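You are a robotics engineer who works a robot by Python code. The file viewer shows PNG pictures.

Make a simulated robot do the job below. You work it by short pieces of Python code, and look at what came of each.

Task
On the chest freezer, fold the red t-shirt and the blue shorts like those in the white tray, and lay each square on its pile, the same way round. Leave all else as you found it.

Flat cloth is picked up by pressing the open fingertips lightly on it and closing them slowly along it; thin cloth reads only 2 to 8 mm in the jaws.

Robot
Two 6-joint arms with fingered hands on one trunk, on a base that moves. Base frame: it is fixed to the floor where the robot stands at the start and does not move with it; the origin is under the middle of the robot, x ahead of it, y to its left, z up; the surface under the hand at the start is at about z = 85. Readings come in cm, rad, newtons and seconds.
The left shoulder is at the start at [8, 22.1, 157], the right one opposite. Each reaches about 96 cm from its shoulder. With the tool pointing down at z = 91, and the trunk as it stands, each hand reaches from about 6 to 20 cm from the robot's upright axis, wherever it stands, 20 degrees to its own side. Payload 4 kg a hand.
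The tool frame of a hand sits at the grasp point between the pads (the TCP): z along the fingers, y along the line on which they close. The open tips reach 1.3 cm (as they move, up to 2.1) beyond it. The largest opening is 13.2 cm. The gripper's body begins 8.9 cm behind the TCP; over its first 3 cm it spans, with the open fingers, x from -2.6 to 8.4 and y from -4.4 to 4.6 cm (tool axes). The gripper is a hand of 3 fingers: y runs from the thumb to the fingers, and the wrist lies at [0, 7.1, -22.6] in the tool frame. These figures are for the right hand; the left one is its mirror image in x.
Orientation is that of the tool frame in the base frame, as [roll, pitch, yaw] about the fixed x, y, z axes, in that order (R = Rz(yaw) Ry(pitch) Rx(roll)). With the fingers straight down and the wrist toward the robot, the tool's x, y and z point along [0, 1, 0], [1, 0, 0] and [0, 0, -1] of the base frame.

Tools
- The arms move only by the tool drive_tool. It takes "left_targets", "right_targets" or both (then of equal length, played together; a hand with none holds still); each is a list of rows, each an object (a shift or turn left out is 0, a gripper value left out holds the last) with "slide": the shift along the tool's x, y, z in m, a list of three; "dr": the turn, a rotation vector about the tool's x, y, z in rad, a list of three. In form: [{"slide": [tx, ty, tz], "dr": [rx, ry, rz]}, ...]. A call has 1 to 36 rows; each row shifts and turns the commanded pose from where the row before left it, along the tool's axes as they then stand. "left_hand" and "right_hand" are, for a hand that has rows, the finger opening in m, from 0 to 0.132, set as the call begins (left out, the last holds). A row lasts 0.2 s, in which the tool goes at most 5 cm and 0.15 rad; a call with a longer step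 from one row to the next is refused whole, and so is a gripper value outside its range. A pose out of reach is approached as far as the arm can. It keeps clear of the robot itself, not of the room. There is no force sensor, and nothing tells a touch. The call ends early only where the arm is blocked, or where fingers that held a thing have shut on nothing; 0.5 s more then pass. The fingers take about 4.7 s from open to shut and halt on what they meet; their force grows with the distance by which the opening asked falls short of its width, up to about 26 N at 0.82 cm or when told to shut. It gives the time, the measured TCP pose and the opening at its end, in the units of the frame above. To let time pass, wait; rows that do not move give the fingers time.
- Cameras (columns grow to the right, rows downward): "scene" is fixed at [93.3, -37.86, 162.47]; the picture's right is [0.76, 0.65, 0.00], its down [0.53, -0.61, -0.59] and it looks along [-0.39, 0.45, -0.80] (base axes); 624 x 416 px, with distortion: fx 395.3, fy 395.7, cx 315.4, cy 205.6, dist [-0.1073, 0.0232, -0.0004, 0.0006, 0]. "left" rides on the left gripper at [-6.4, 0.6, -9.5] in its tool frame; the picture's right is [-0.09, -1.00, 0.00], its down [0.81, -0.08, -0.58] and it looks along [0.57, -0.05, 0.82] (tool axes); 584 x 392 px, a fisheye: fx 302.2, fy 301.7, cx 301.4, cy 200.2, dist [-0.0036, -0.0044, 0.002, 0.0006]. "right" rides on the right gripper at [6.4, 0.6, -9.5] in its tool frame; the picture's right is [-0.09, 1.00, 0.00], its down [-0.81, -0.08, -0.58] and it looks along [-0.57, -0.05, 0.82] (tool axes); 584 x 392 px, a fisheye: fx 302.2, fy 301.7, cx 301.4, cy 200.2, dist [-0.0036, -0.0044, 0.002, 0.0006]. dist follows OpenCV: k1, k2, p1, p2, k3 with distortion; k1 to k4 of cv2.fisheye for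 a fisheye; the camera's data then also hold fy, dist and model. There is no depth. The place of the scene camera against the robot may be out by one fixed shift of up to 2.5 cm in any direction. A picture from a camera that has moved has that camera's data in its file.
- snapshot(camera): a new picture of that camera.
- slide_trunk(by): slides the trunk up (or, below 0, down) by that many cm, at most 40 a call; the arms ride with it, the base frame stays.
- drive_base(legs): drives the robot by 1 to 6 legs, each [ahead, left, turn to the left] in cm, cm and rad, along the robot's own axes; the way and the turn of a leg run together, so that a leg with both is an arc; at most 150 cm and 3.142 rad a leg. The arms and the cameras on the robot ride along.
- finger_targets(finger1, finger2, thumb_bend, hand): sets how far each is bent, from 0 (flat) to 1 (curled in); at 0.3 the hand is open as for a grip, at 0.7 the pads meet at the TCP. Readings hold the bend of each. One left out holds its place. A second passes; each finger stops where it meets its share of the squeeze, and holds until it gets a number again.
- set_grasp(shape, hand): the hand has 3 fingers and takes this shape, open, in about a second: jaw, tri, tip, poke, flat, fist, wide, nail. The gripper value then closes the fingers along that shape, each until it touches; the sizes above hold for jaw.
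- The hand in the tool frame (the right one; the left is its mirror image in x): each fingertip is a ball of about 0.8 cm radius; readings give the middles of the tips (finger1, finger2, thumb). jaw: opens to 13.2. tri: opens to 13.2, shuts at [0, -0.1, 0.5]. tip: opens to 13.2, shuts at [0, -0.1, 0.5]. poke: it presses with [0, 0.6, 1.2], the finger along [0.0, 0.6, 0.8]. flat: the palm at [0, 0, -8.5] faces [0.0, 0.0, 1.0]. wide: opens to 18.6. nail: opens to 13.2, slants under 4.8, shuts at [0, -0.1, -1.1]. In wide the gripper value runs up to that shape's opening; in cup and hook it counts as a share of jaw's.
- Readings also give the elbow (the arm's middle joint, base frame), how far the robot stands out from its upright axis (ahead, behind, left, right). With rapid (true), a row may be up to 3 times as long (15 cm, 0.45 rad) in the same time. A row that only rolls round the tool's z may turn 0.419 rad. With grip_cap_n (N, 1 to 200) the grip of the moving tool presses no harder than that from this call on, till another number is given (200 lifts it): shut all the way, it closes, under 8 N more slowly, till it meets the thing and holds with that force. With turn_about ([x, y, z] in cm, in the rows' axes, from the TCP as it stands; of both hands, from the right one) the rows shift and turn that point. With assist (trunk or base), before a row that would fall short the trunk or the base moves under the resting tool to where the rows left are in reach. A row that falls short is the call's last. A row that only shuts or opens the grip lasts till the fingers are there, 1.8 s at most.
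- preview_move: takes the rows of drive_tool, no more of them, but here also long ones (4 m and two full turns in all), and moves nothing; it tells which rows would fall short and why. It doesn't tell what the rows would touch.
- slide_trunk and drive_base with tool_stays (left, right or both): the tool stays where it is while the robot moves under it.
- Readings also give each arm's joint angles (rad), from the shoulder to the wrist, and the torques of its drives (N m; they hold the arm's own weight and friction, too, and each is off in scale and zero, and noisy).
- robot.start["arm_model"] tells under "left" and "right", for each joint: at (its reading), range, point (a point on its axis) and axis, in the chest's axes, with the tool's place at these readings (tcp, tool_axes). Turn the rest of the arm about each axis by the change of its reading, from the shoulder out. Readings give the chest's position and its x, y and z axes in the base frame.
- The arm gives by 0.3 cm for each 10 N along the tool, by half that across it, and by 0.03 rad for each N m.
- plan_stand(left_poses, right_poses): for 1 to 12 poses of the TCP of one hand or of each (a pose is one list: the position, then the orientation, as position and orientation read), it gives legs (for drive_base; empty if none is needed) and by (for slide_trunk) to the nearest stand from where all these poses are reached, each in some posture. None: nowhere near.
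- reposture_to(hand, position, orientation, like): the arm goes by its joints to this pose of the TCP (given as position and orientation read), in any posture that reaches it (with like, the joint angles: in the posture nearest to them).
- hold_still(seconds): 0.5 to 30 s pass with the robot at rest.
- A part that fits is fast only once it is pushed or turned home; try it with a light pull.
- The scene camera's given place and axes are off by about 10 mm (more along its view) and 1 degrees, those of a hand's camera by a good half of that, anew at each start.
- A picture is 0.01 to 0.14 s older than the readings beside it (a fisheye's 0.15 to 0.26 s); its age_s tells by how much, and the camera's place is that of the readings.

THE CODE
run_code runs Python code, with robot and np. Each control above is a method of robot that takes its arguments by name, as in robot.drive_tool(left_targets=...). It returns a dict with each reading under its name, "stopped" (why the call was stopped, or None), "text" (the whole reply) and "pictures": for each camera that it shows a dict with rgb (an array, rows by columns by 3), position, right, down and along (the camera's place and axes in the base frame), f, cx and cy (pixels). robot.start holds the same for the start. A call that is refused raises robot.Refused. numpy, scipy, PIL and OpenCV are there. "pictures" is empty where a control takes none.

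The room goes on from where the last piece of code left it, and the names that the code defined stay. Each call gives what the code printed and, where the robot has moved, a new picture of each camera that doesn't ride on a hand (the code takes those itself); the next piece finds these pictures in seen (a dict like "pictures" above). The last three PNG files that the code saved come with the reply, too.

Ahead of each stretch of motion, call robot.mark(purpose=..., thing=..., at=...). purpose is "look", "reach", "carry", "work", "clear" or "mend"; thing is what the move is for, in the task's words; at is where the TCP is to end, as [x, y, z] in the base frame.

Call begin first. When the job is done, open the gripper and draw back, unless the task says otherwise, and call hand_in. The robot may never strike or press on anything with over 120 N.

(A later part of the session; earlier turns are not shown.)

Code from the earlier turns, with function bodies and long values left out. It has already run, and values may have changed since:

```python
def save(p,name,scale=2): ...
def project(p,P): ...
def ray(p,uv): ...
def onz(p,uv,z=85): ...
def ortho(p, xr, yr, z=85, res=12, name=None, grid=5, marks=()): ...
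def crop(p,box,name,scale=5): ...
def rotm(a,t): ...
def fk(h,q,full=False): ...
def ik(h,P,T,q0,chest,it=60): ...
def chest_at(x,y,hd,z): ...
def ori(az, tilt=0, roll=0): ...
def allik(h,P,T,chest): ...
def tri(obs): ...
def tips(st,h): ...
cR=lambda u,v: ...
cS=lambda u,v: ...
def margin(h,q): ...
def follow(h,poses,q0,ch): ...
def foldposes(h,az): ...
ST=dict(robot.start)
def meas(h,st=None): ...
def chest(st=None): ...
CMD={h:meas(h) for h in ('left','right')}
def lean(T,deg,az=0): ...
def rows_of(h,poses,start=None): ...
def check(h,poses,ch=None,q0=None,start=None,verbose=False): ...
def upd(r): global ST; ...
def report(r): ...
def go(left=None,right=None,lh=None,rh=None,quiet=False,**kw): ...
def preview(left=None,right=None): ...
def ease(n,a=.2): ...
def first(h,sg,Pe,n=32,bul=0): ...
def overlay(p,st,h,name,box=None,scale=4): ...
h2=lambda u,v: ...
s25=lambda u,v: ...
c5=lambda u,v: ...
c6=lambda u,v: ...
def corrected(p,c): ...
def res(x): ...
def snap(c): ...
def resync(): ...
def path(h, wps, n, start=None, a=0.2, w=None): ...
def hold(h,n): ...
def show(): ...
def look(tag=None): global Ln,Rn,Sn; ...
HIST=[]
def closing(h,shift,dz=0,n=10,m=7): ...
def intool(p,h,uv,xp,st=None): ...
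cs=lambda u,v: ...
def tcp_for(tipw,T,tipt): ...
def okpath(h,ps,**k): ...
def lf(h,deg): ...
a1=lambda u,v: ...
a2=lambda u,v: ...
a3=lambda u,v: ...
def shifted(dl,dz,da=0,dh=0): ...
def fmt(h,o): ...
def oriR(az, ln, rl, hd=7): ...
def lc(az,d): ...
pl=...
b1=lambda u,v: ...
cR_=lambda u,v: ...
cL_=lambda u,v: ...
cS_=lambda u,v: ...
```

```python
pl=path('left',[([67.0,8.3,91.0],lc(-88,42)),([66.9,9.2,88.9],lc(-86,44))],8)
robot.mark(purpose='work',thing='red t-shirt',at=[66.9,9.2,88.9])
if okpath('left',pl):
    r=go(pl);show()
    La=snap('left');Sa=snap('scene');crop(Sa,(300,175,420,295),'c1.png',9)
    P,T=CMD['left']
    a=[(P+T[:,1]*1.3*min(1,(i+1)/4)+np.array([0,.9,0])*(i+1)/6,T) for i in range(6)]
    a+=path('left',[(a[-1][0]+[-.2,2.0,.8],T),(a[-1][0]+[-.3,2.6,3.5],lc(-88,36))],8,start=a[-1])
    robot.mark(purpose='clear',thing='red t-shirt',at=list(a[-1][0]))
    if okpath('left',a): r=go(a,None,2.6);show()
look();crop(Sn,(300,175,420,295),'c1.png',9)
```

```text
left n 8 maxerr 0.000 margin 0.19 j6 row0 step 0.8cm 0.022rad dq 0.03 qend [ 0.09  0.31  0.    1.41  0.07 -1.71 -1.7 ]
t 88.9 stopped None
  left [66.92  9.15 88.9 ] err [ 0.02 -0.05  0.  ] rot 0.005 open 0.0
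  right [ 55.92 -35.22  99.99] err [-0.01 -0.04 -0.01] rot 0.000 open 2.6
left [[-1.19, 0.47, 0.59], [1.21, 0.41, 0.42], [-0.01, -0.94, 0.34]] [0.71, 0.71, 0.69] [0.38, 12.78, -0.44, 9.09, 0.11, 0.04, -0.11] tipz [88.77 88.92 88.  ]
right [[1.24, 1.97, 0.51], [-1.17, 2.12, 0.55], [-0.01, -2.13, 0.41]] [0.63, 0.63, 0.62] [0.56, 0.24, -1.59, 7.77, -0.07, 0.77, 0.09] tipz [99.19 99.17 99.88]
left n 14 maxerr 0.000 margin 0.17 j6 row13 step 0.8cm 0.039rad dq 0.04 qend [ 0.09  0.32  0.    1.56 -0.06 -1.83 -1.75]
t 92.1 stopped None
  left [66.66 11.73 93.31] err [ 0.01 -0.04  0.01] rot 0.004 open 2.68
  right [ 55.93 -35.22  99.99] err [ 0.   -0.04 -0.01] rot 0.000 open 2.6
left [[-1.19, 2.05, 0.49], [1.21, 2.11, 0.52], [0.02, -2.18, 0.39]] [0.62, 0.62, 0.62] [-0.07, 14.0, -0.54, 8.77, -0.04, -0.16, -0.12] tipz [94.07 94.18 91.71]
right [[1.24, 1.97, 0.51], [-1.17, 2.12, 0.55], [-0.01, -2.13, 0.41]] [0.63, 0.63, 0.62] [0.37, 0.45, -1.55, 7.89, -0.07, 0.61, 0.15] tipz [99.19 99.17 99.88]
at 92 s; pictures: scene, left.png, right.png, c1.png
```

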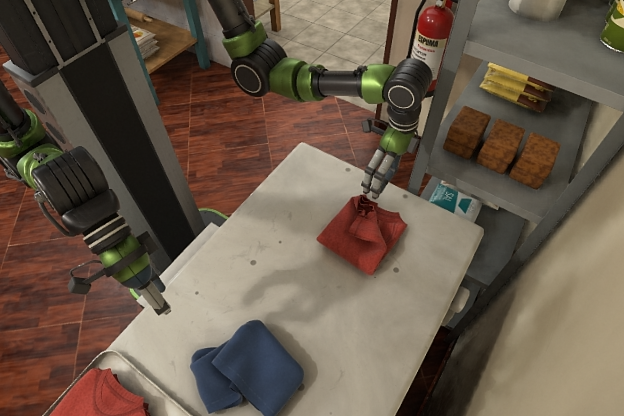

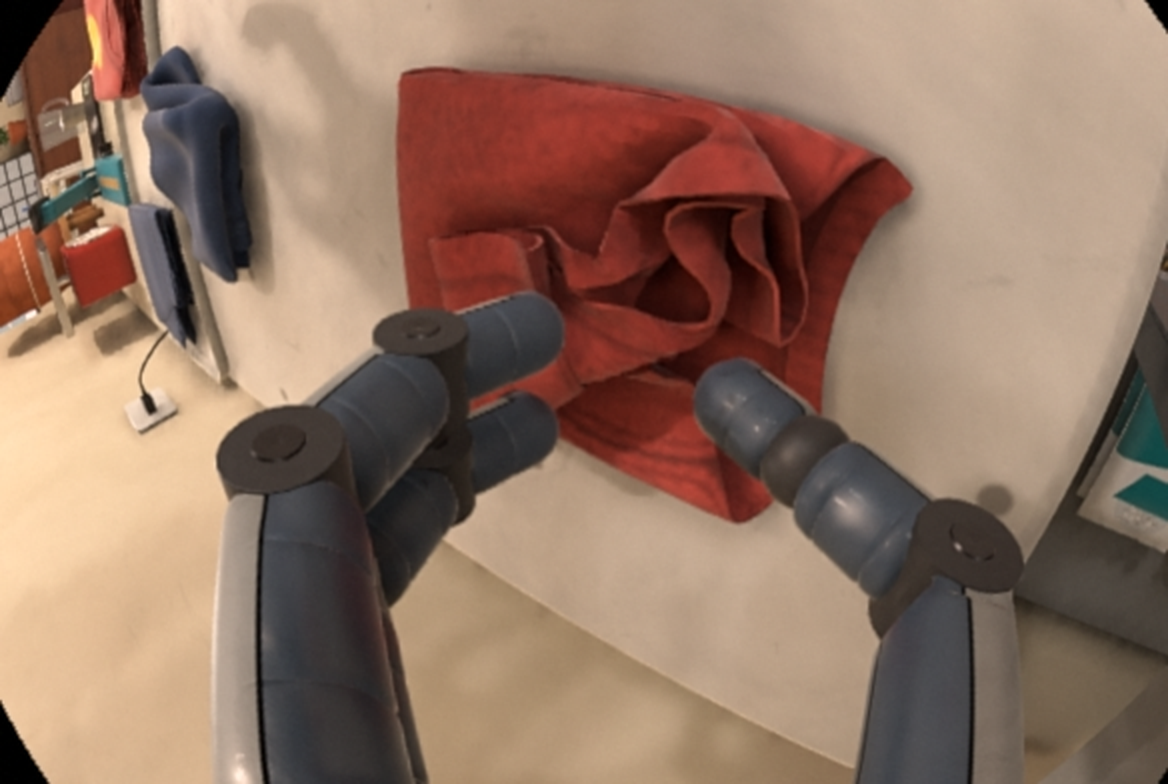

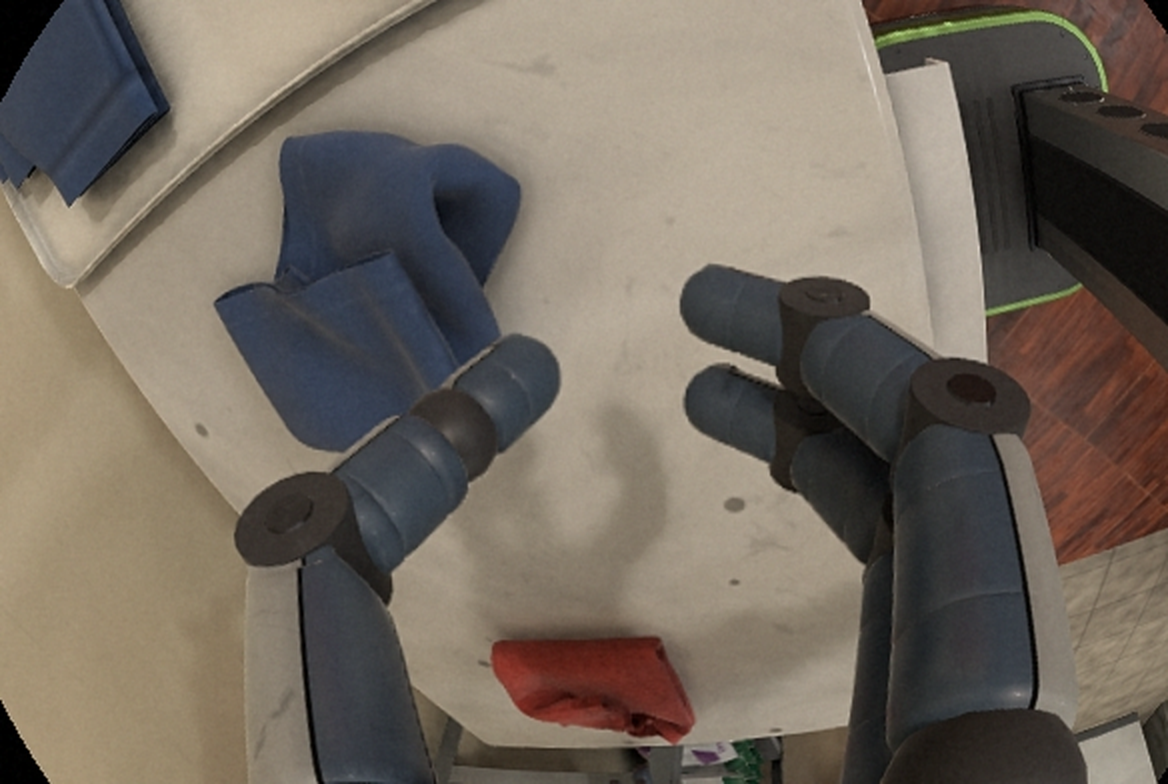

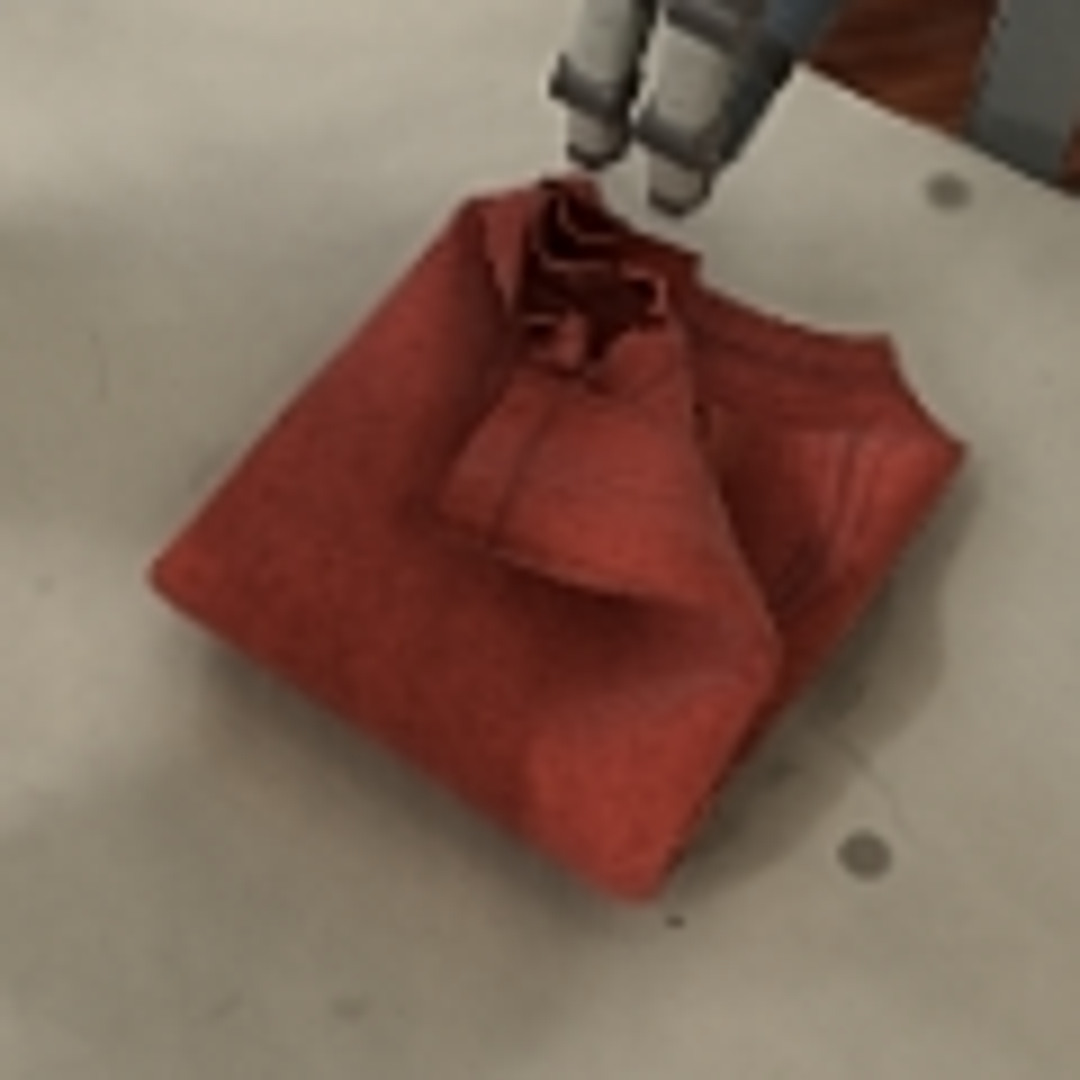

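```python
d1=lambda u,v:np.array([300+(u+.5)/9-.5,175+(v+.5)/9-.5])
print('fold',onz(Sn,[d1(150,575),d1(645,905)],85.8),onz(Ln,[h2(401,72)],85.8))
print('far tip',tri([(Sn,d1(440,505)),(Ln,h2(428,240))]))
print('far seam',tri([(Sn,d1(515,375)),(Ln,h2(522,235))]))
print('near fold corner',tri([(Sn,d1(540,183)),(Ln,h2(780,197))]))
print('near seam',tri([(Sn,d1(698,258)),(Ln,h2(785,345))]))
print('ruffle',tri([(Sn,d1(515,320)),(Ln,h2(617,205))]),tri([(Sn,d1(660,280)),(Ln,h2(722,315))]))
print('near hinge',tri([(Sn,d1(468,203)),(Ln,h2(728,108))]))
crop(Ln,(190,20,470,270),'c1.png',5);crop(Rn,(235,305,360,392),'c2.png',10)
```

```text
fold [[62.14 -2.87 85.8 ]
 [76.64 -2.1  85.8 ]] [[62.83 -5.05 85.8 ]]
far tip (array([67.55,  1.36, 89.52]), [0.0, 0.1])
far seam (array([66.39,  5.47, 89.33]), [0.9, 3.2])
near fold corner (array([63.09, 11.78, 87.93]), [1.4, 6.8])
near seam (array([67.21, 12.85, 87.31]), [0.7, 2.9])
ruffle (array([65.01,  7.63, 88.05]), [0.2, 0.9]) (array([66.99, 11.18, 87.84]), [0.0, 0.2])
near hinge (array([61.69, 10.08, 87.58]), [0.0, 0.1])
at 92 s; pictures: c1.png, c2.png
```

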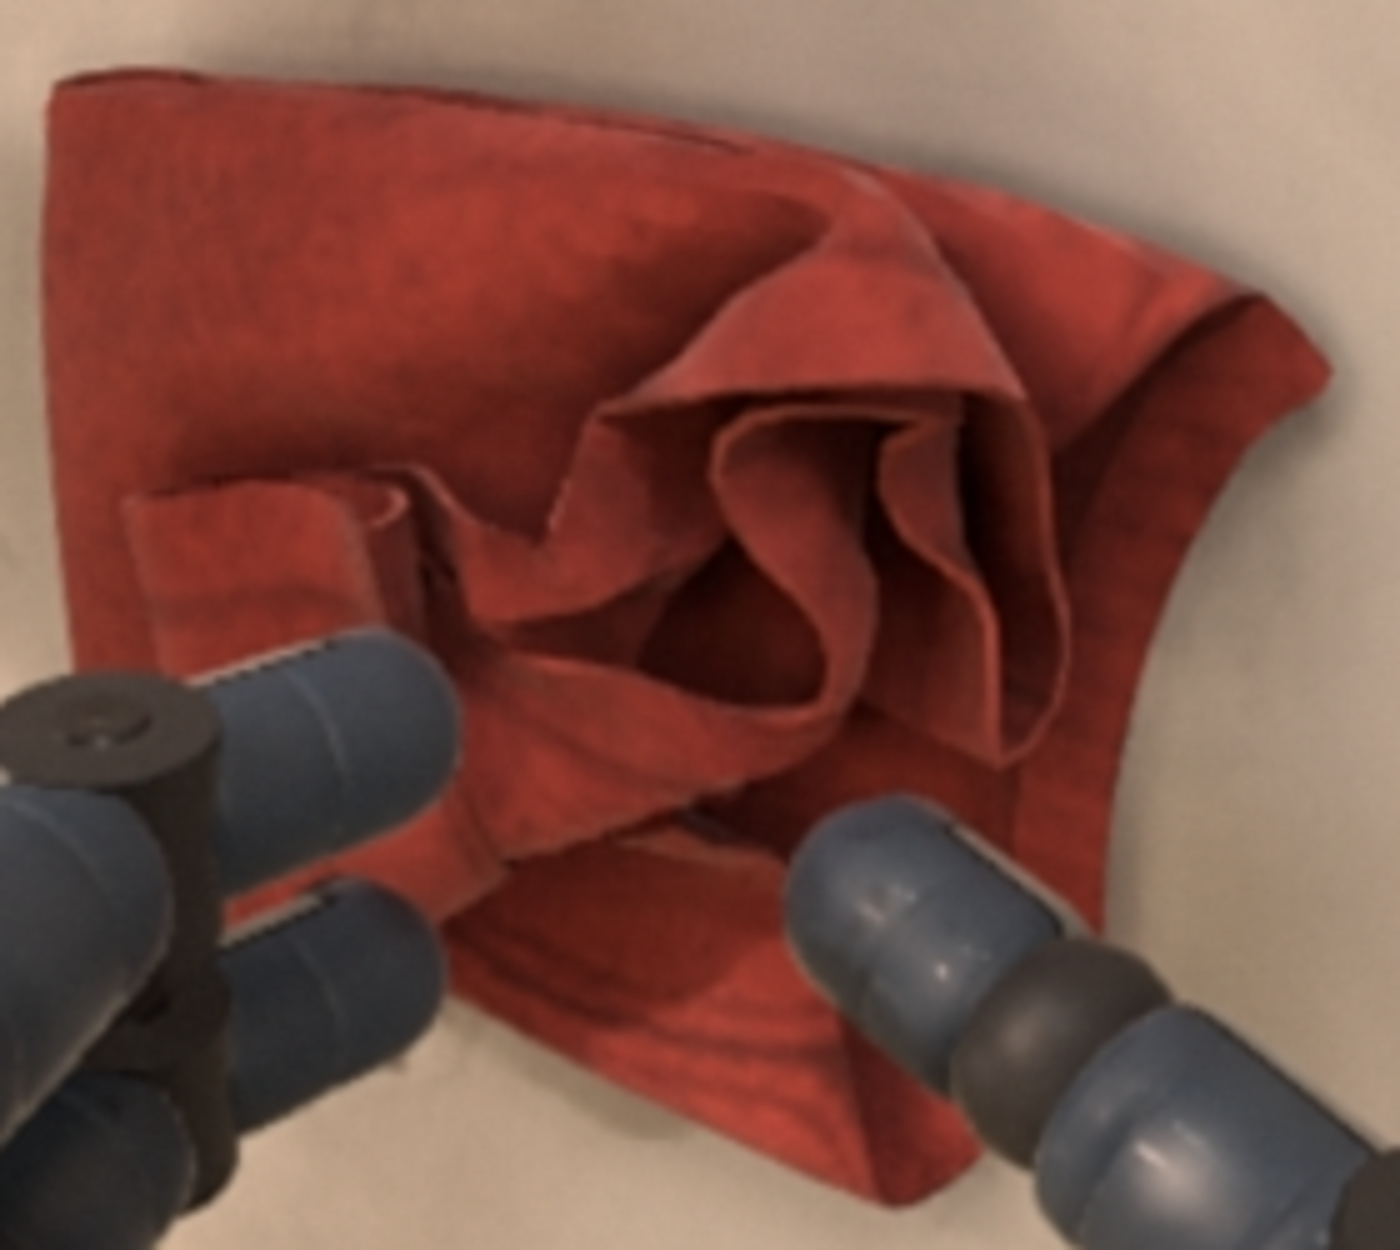

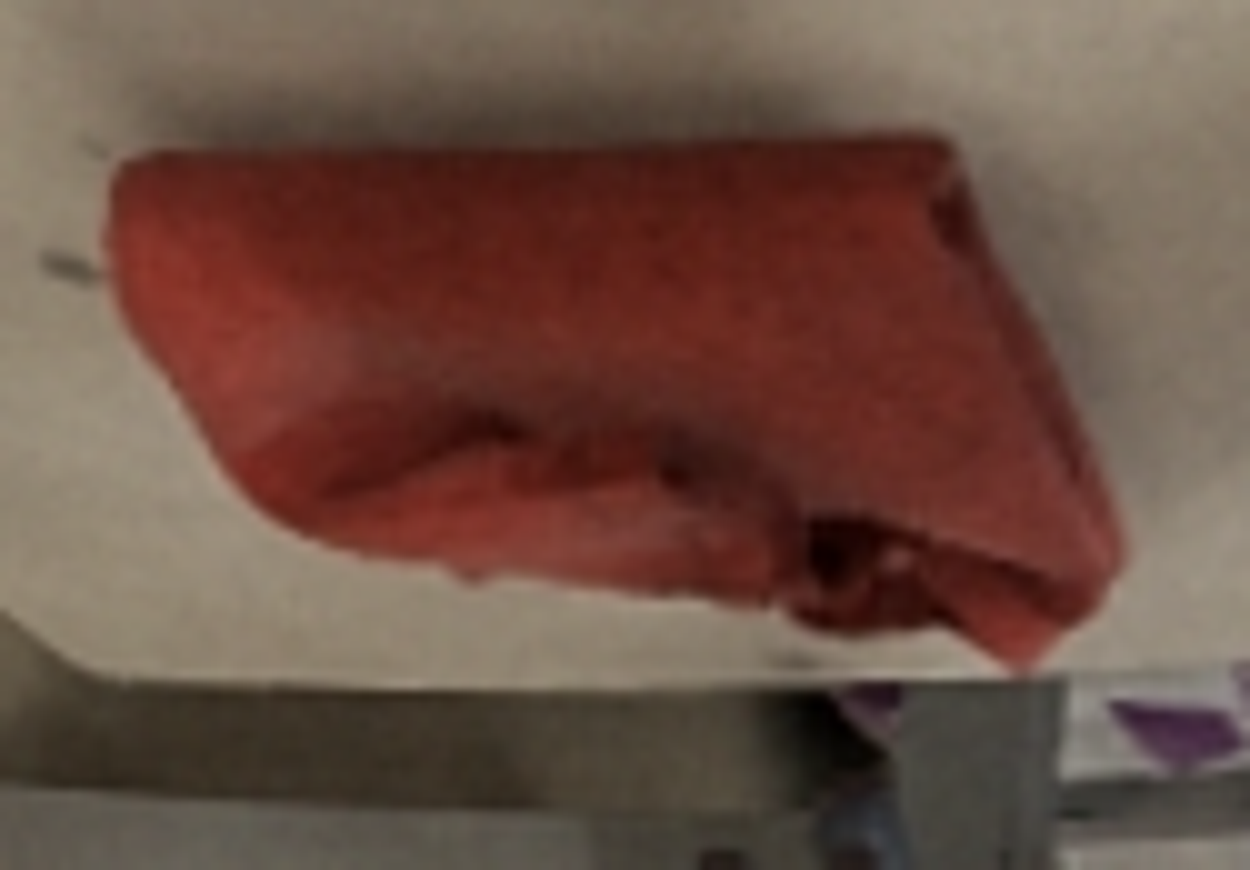

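```python
HD=55;u55=np.array([np.cos(np.radians(HD)),np.sin(np.radians(HD)),0])
def l55(d): return lean(ori(-125),d,HD)
tipc=np.array([67.55,1.4,89.5]);FT=[0,2.08,.5]
pre=tcp_for(tipc-u55*1.6+[0,0,-.5],l55(52),FT);print(pre)
pl=path('left',[([66.5,5,95],l55(10)),(pre+[-.5,-.7,1.8],l55(46)),(pre,l55(52))],22,w=[10,7,2.5])
robot.mark(purpose='mend',thing='red t-shirt',at=list(pre))
if okpath('left',pl):
    preview(pl)
    r=go(pl);show()
look();crop(Sn,(300,175,420,295),'c1.png',9)
```

```text
[67.14  0.82 90.95]
left n 22 maxerr 0.000 margin 0.17 j6 row0 step 1.1cm 0.113rad dq 0.11 qend [-0.74  0.22  0.    1.23 -1.6  -1.58 -1.45]
every row is in reach
left fingertips at the last pose, as now bent (base frame): [[65.7, 0.6, 89.0], [67.7, -0.8, 89.0], [68.1, 2.0, 92.4]]
t 97.0 stopped None
  left [67.17  0.67 90.94] err [ 0.03 -0.15 -0.01] rot 0.005 open 2.68
  right [ 55.92 -35.29  99.98] err [-0.01 -0.11 -0.02] rot 0.001 open 2.6
left [[-1.19, 2.05, 0.49], [1.21, 2.11, 0.52], [0.02, -2.18, 0.39]] [0.62, 0.62, 0.62] [0.64, 11.6, -0.42, 8.55, -1.08, -0.17, -0.02] tipz [89.02 88.95 92.42]
right [[1.24, 1.97, 0.51], [-1.17, 2.12, 0.55], [-0.01, -2.13, 0.41]] [0.63, 0.63, 0.62] [0.77, 0.44, -1.65, 8.23, -0.06, 0.66, 0.1] tipz [99.18 99.16 99.87]
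at 97 s; pictures: scene, left.png, right.png, c1.png
```

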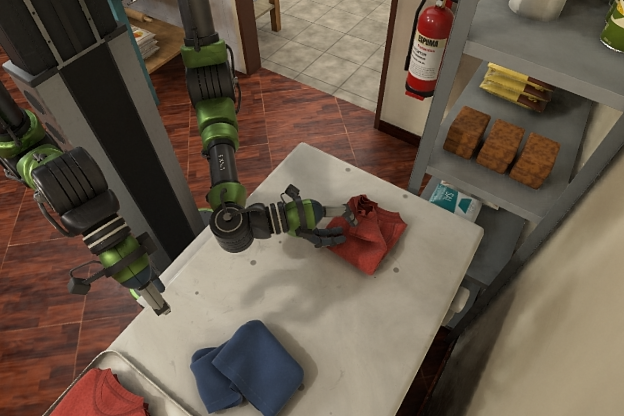

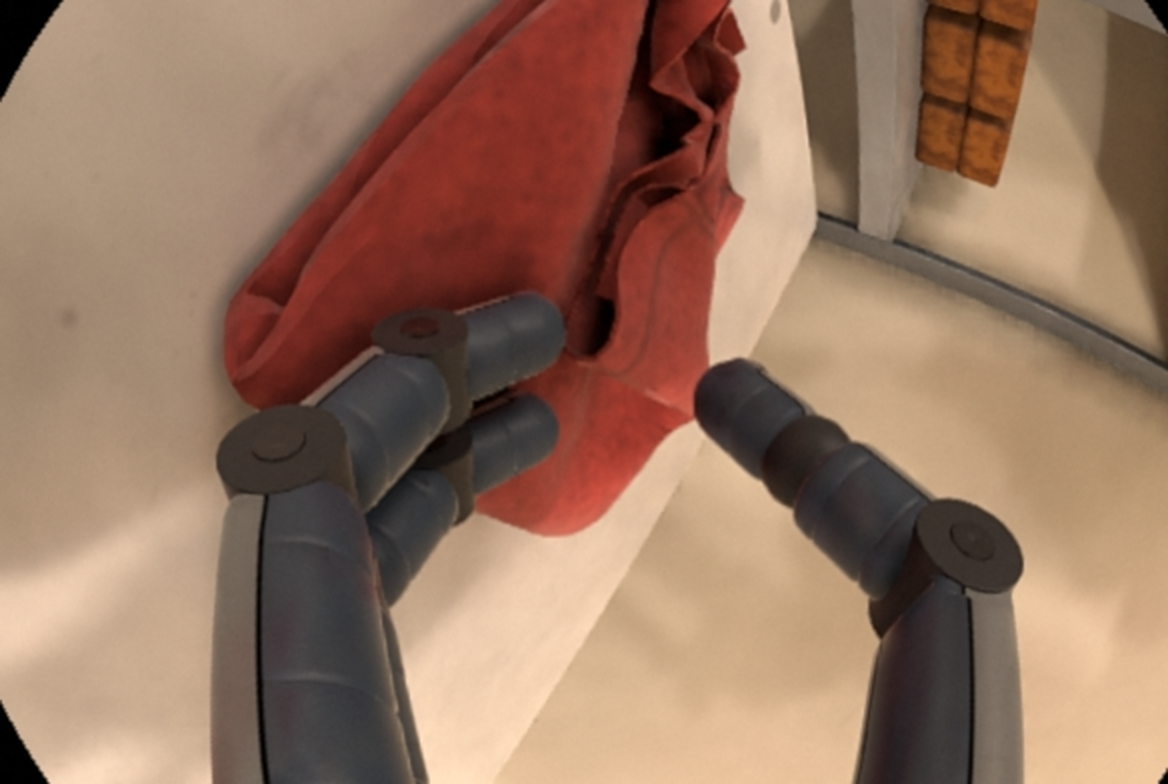

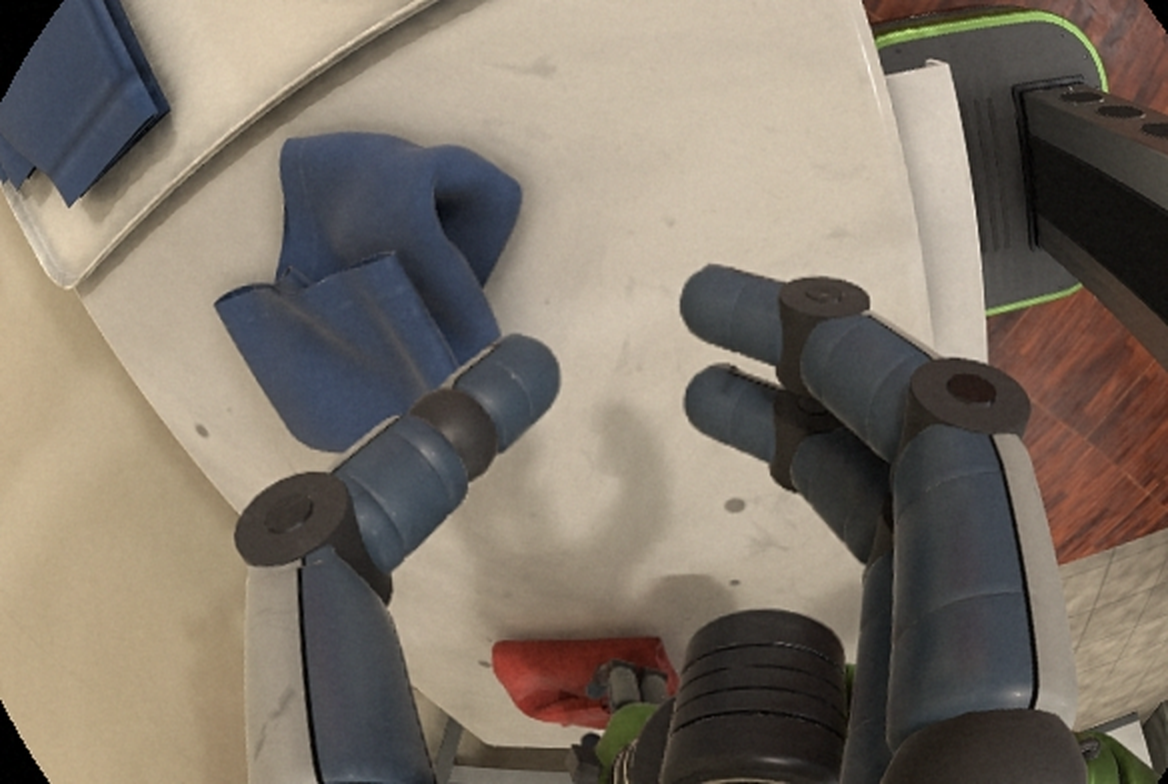

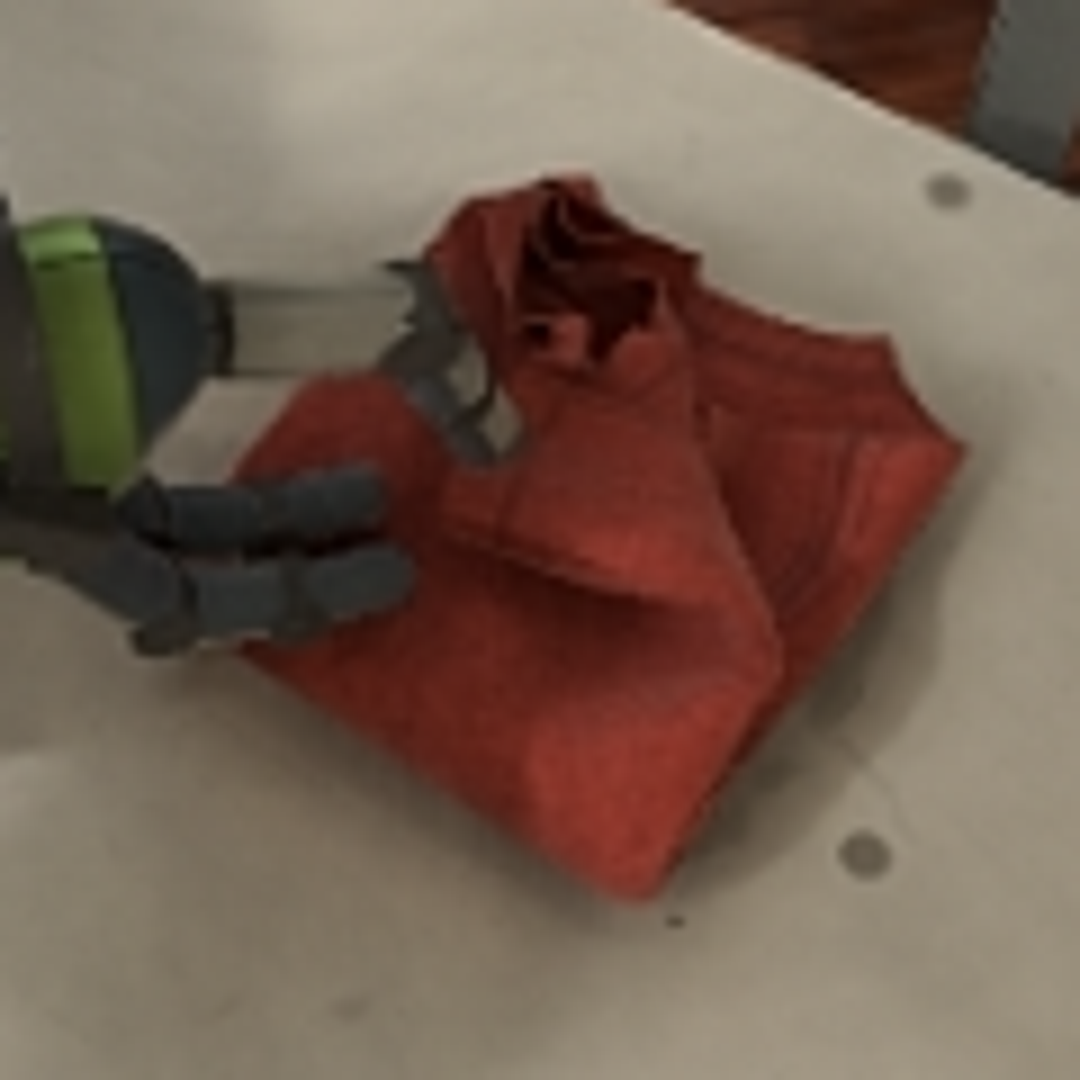

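```python
Lp=HIST[-2][1]
print(tri([(Sn,d1(440,505)),(Lp,h2(428,240)),(Ln,h2(580,357))]), tips(ST,'left'))
crop(Ln,(250,70,380,230),'c1.png',8)
```

```text
(array([67.53,  1.32, 89.41]), [0.4, 1.3, 3.0]) [[65.69  0.65 89.02]
 [67.65 -0.74 88.95]
 [68.13  2.   92.42]]
at 97 s; pictures: c1.png
```

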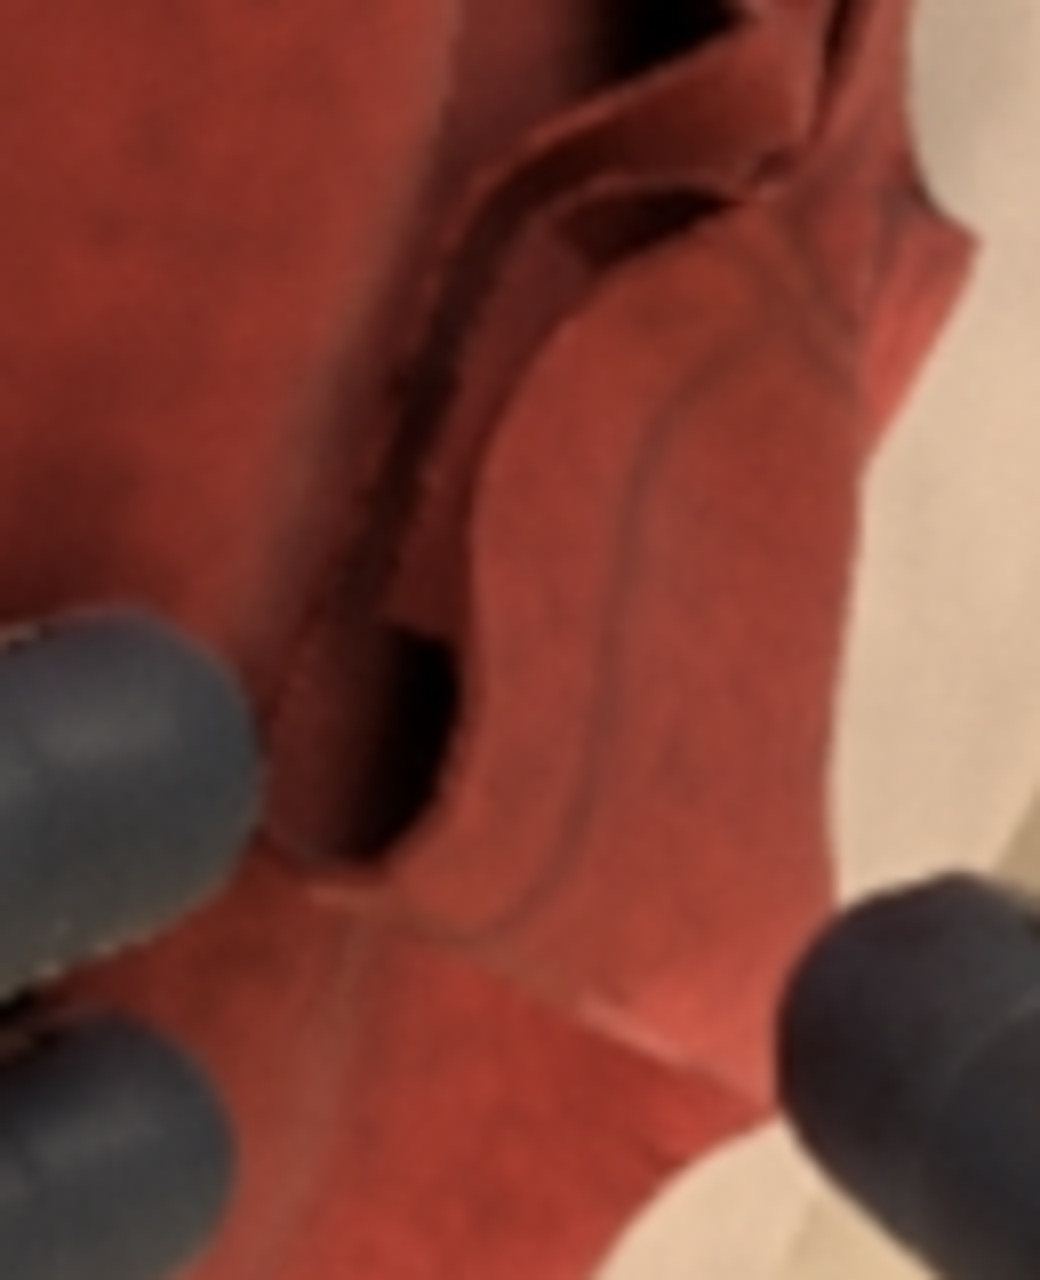

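```python
T=l55(52)
w1=tcp_for([67.3,0.4,88.55],T,FT);w2=tcp_for([68.3,2.0,88.55],T,FT);w3=tcp_for([69.0,3.1,89.1],T,FT)
pl=path('left',[(w1,T),(w2,T),(w3,T)],10)
robot.mark(purpose='mend',thing='red t-shirt',at=list(w3))
if okpath('left',pl): r=go(pl);show()
look();crop(Sn,(300,175,420,295),'c1.png',9)
```

```text
left n 10 maxerr 0.000 margin 0.43 j6 row0 step 0.6cm 0.000rad dq 0.02 qend [-0.66  0.23  0.    1.22 -1.61 -1.49 -1.44]
t 99.4 stopped None
  left [69.54  3.68 91.03] err [ 0.03 -0.15 -0.02] rot 0.003 open 2.68
  right [ 55.93 -35.29  99.98] err [ 0.   -0.11 -0.02] rot 0.001 open 2.6
left [[-1.19, 2.05, 0.49], [1.21, 2.11, 0.52], [0.02, -2.18, 0.39]] [0.62, 0.62, 0.62] [0.46, 11.6, -0.42, 9.03, -1.11, -0.11, -0.11] tipz [89.11 89.04 92.51]
right [[1.24, 1.97, 0.51], [-1.17, 2.12, 0.55], [-0.01, -2.13, 0.41]] [0.63, 0.63, 0.62] [0.43, 0.49, -1.04, 7.54, -0.03, 0.58, 0.2] tipz [99.18 99.16 99.87]
at 99 s; pictures: scene, left.png, right.png, c1.png
```

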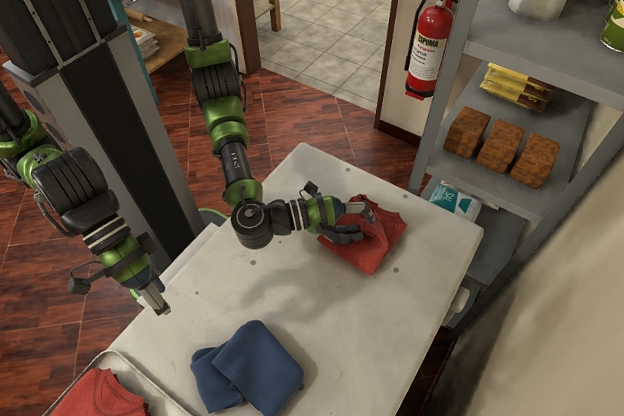

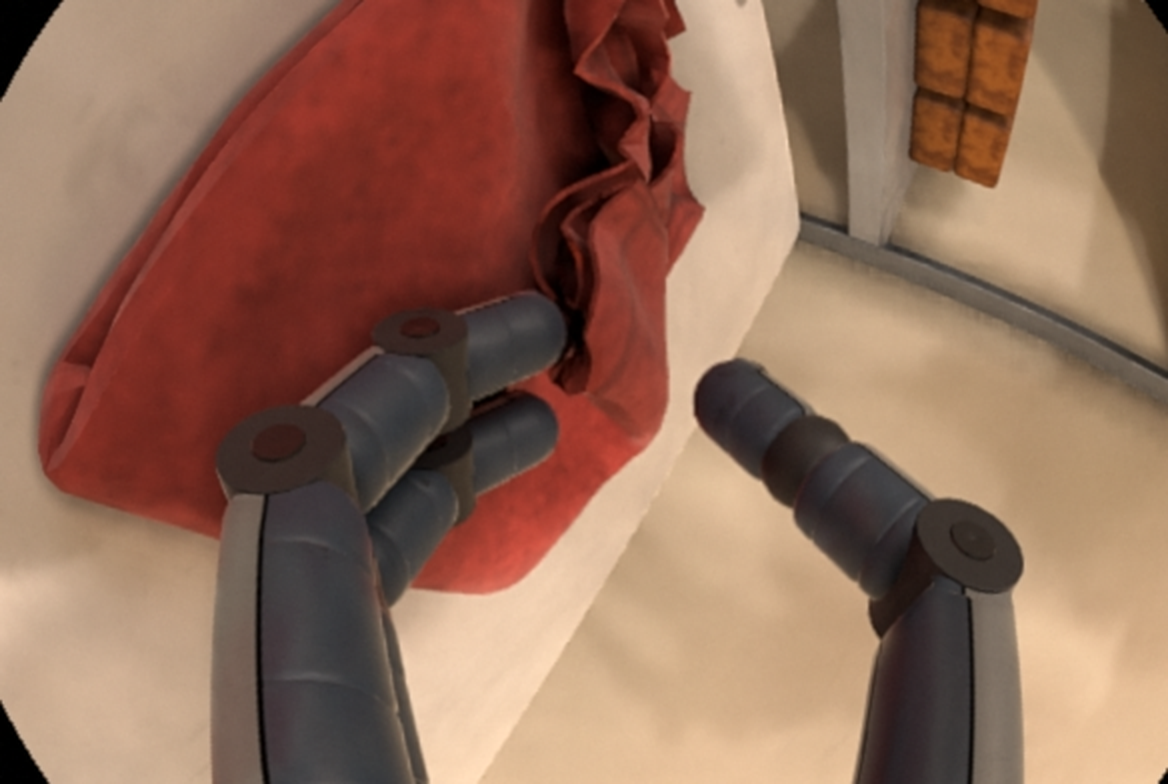

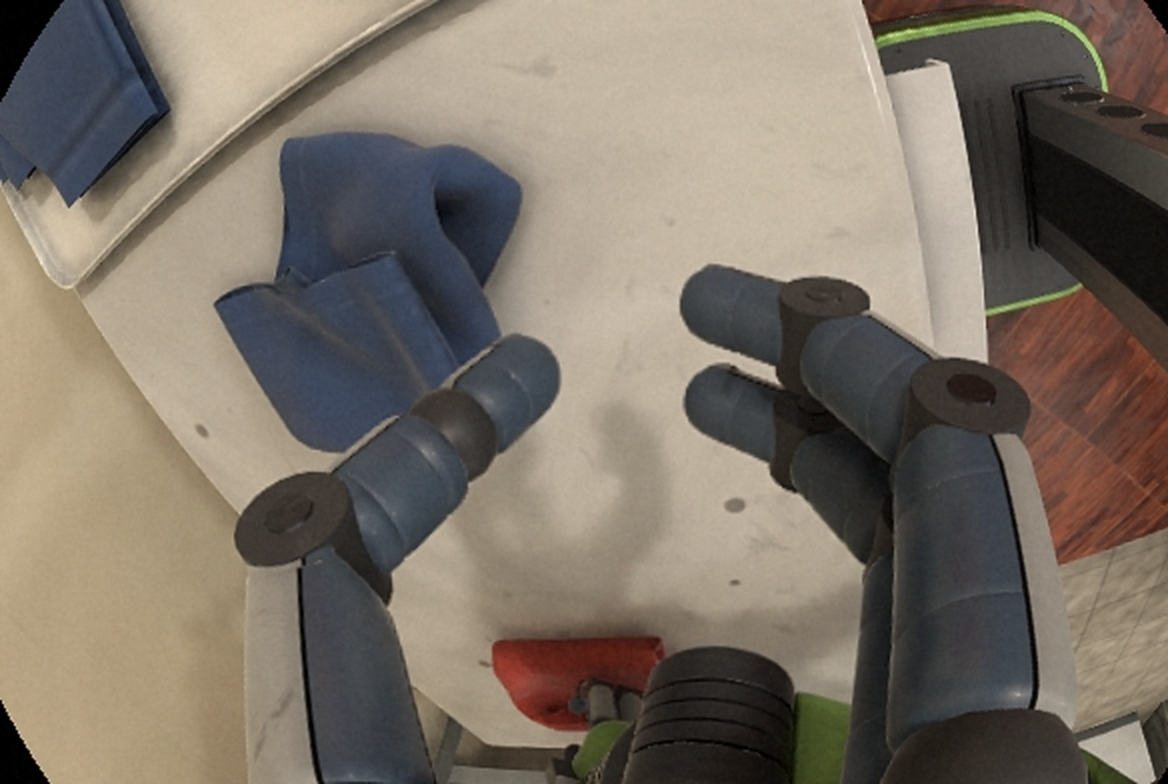

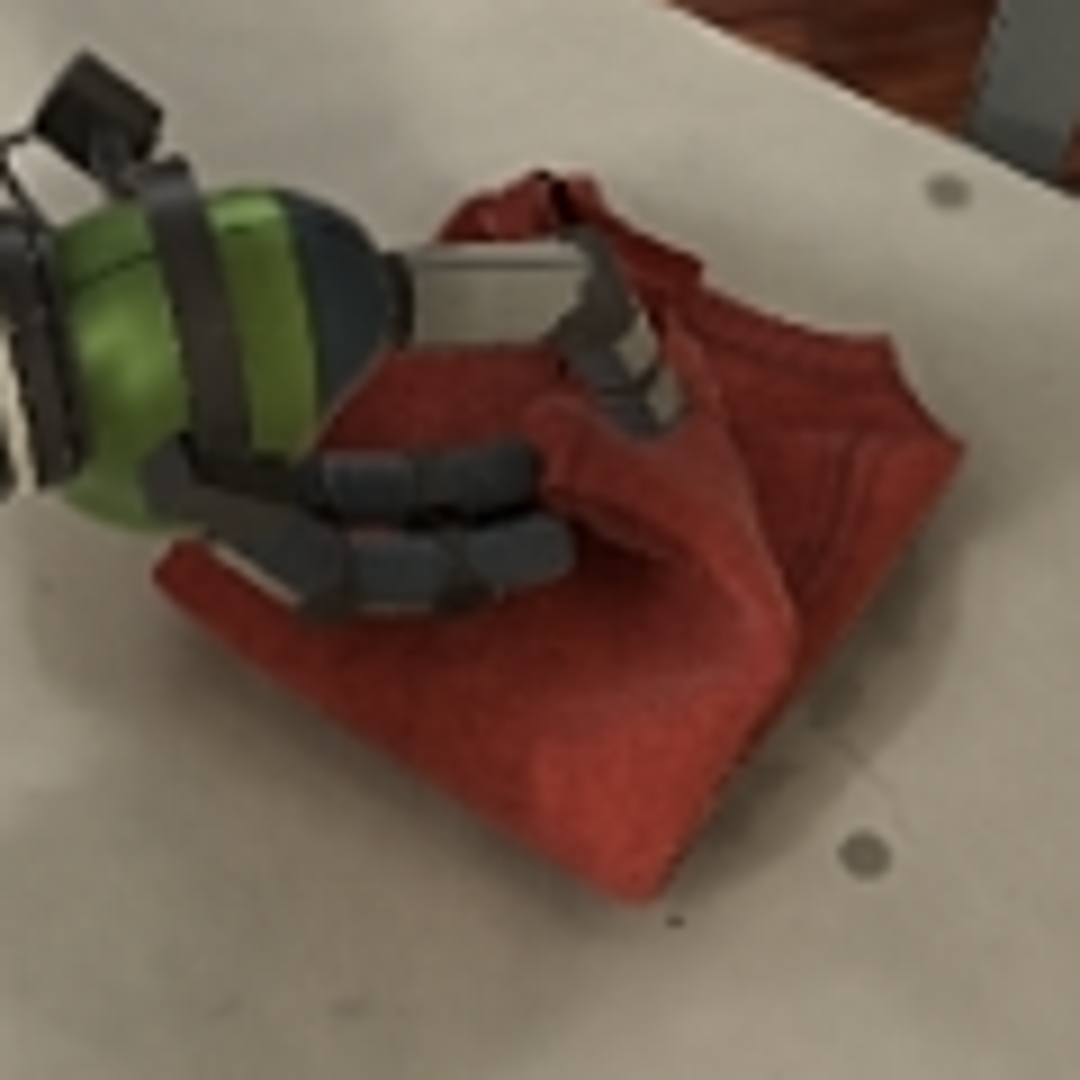

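```python
F0=np.array([69.05,3.0,89.1])
ps=[]
for s in ease(7):
    T=l55(52-35*s); ps.append((tcp_for(F0+u55*.3*s,T,FT),T))
robot.mark(purpose='mend',thing='red t-shirt',at=list(ps[-1][0]))
if okpath('left',ps):
    r=go(ps);show();print(tips(ST,'left'))
    La=snap('left');save(La,'c2.png')
    r=go(closing('left',-.3,0,9,5),None,0,grip_cap_n=9);show()
look()
```

```text
left n 7 maxerr 0.000 margin 0.53 j6 row0 step 0.3cm 0.109rad dq 0.12 qend [-0.45  0.26  0.    1.48 -0.95 -1.42 -1.87]
t 101.2 stopped None
  left [70.32  4.59 90.24] err [ 0.04 -0.17  0.05] rot 0.004 open 2.68
  right [ 55.93 -35.27  99.98] err [ 0.   -0.09 -0.02] rot 0.001 open 2.6
left [[-1.19, 2.05, 0.49], [1.21, 2.11, 0.52], [0.02, -2.18, 0.39]] [0.62, 0.62, 0.62] [0.52, 12.18, -0.71, 9.48, -0.64, 0.08, -0.1] tipz [89.16 89.12 90.51]
right [[1.24, 1.97, 0.51], [-1.17, 2.12, 0.55], [-0.01, -2.13, 0.41]] [0.63, 0.63, 0.62] [0.5, 0.23, -0.76, 7.83, -0.15, 0.62, 0.09] tipz [99.18 99.16 99.87]
[[68.31  3.78 89.16]
 [70.25  2.37 89.12]
 [71.59  6.38 90.51]]
t 104.8 stopped None
  left [70.5   4.85 90.27] err [ 0.06 -0.14 -0.  ] rot 0.004 open 0.0
  right [ 55.93 -35.27  99.98] err [ 0.   -0.09 -0.02] rot 0.001 open 2.6
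left [[-1.22, 0.59, 0.64], [1.26, 0.47, 0.67], [0.0, -0.73, 0.61]] [0.7, 0.71, 0.7] [0.18, 12.78, -0.32, 9.11, -0.79, 0.17, -0.05] tipz [89.48 89.49 89.9 ]
right [[1.24, 1.97, 0.51], [-1.17, 2.12, 0.55], [-0.01, -2.13, 0.41]] [0.63, 0.63, 0.62] [-0.18, 0.98, -0.92, 7.74, -0.07, 0.56, 0.08] tipz [99.18 99.16 99.87]
at 105 s; pictures: scene, c2.png, left.png, right.png
```

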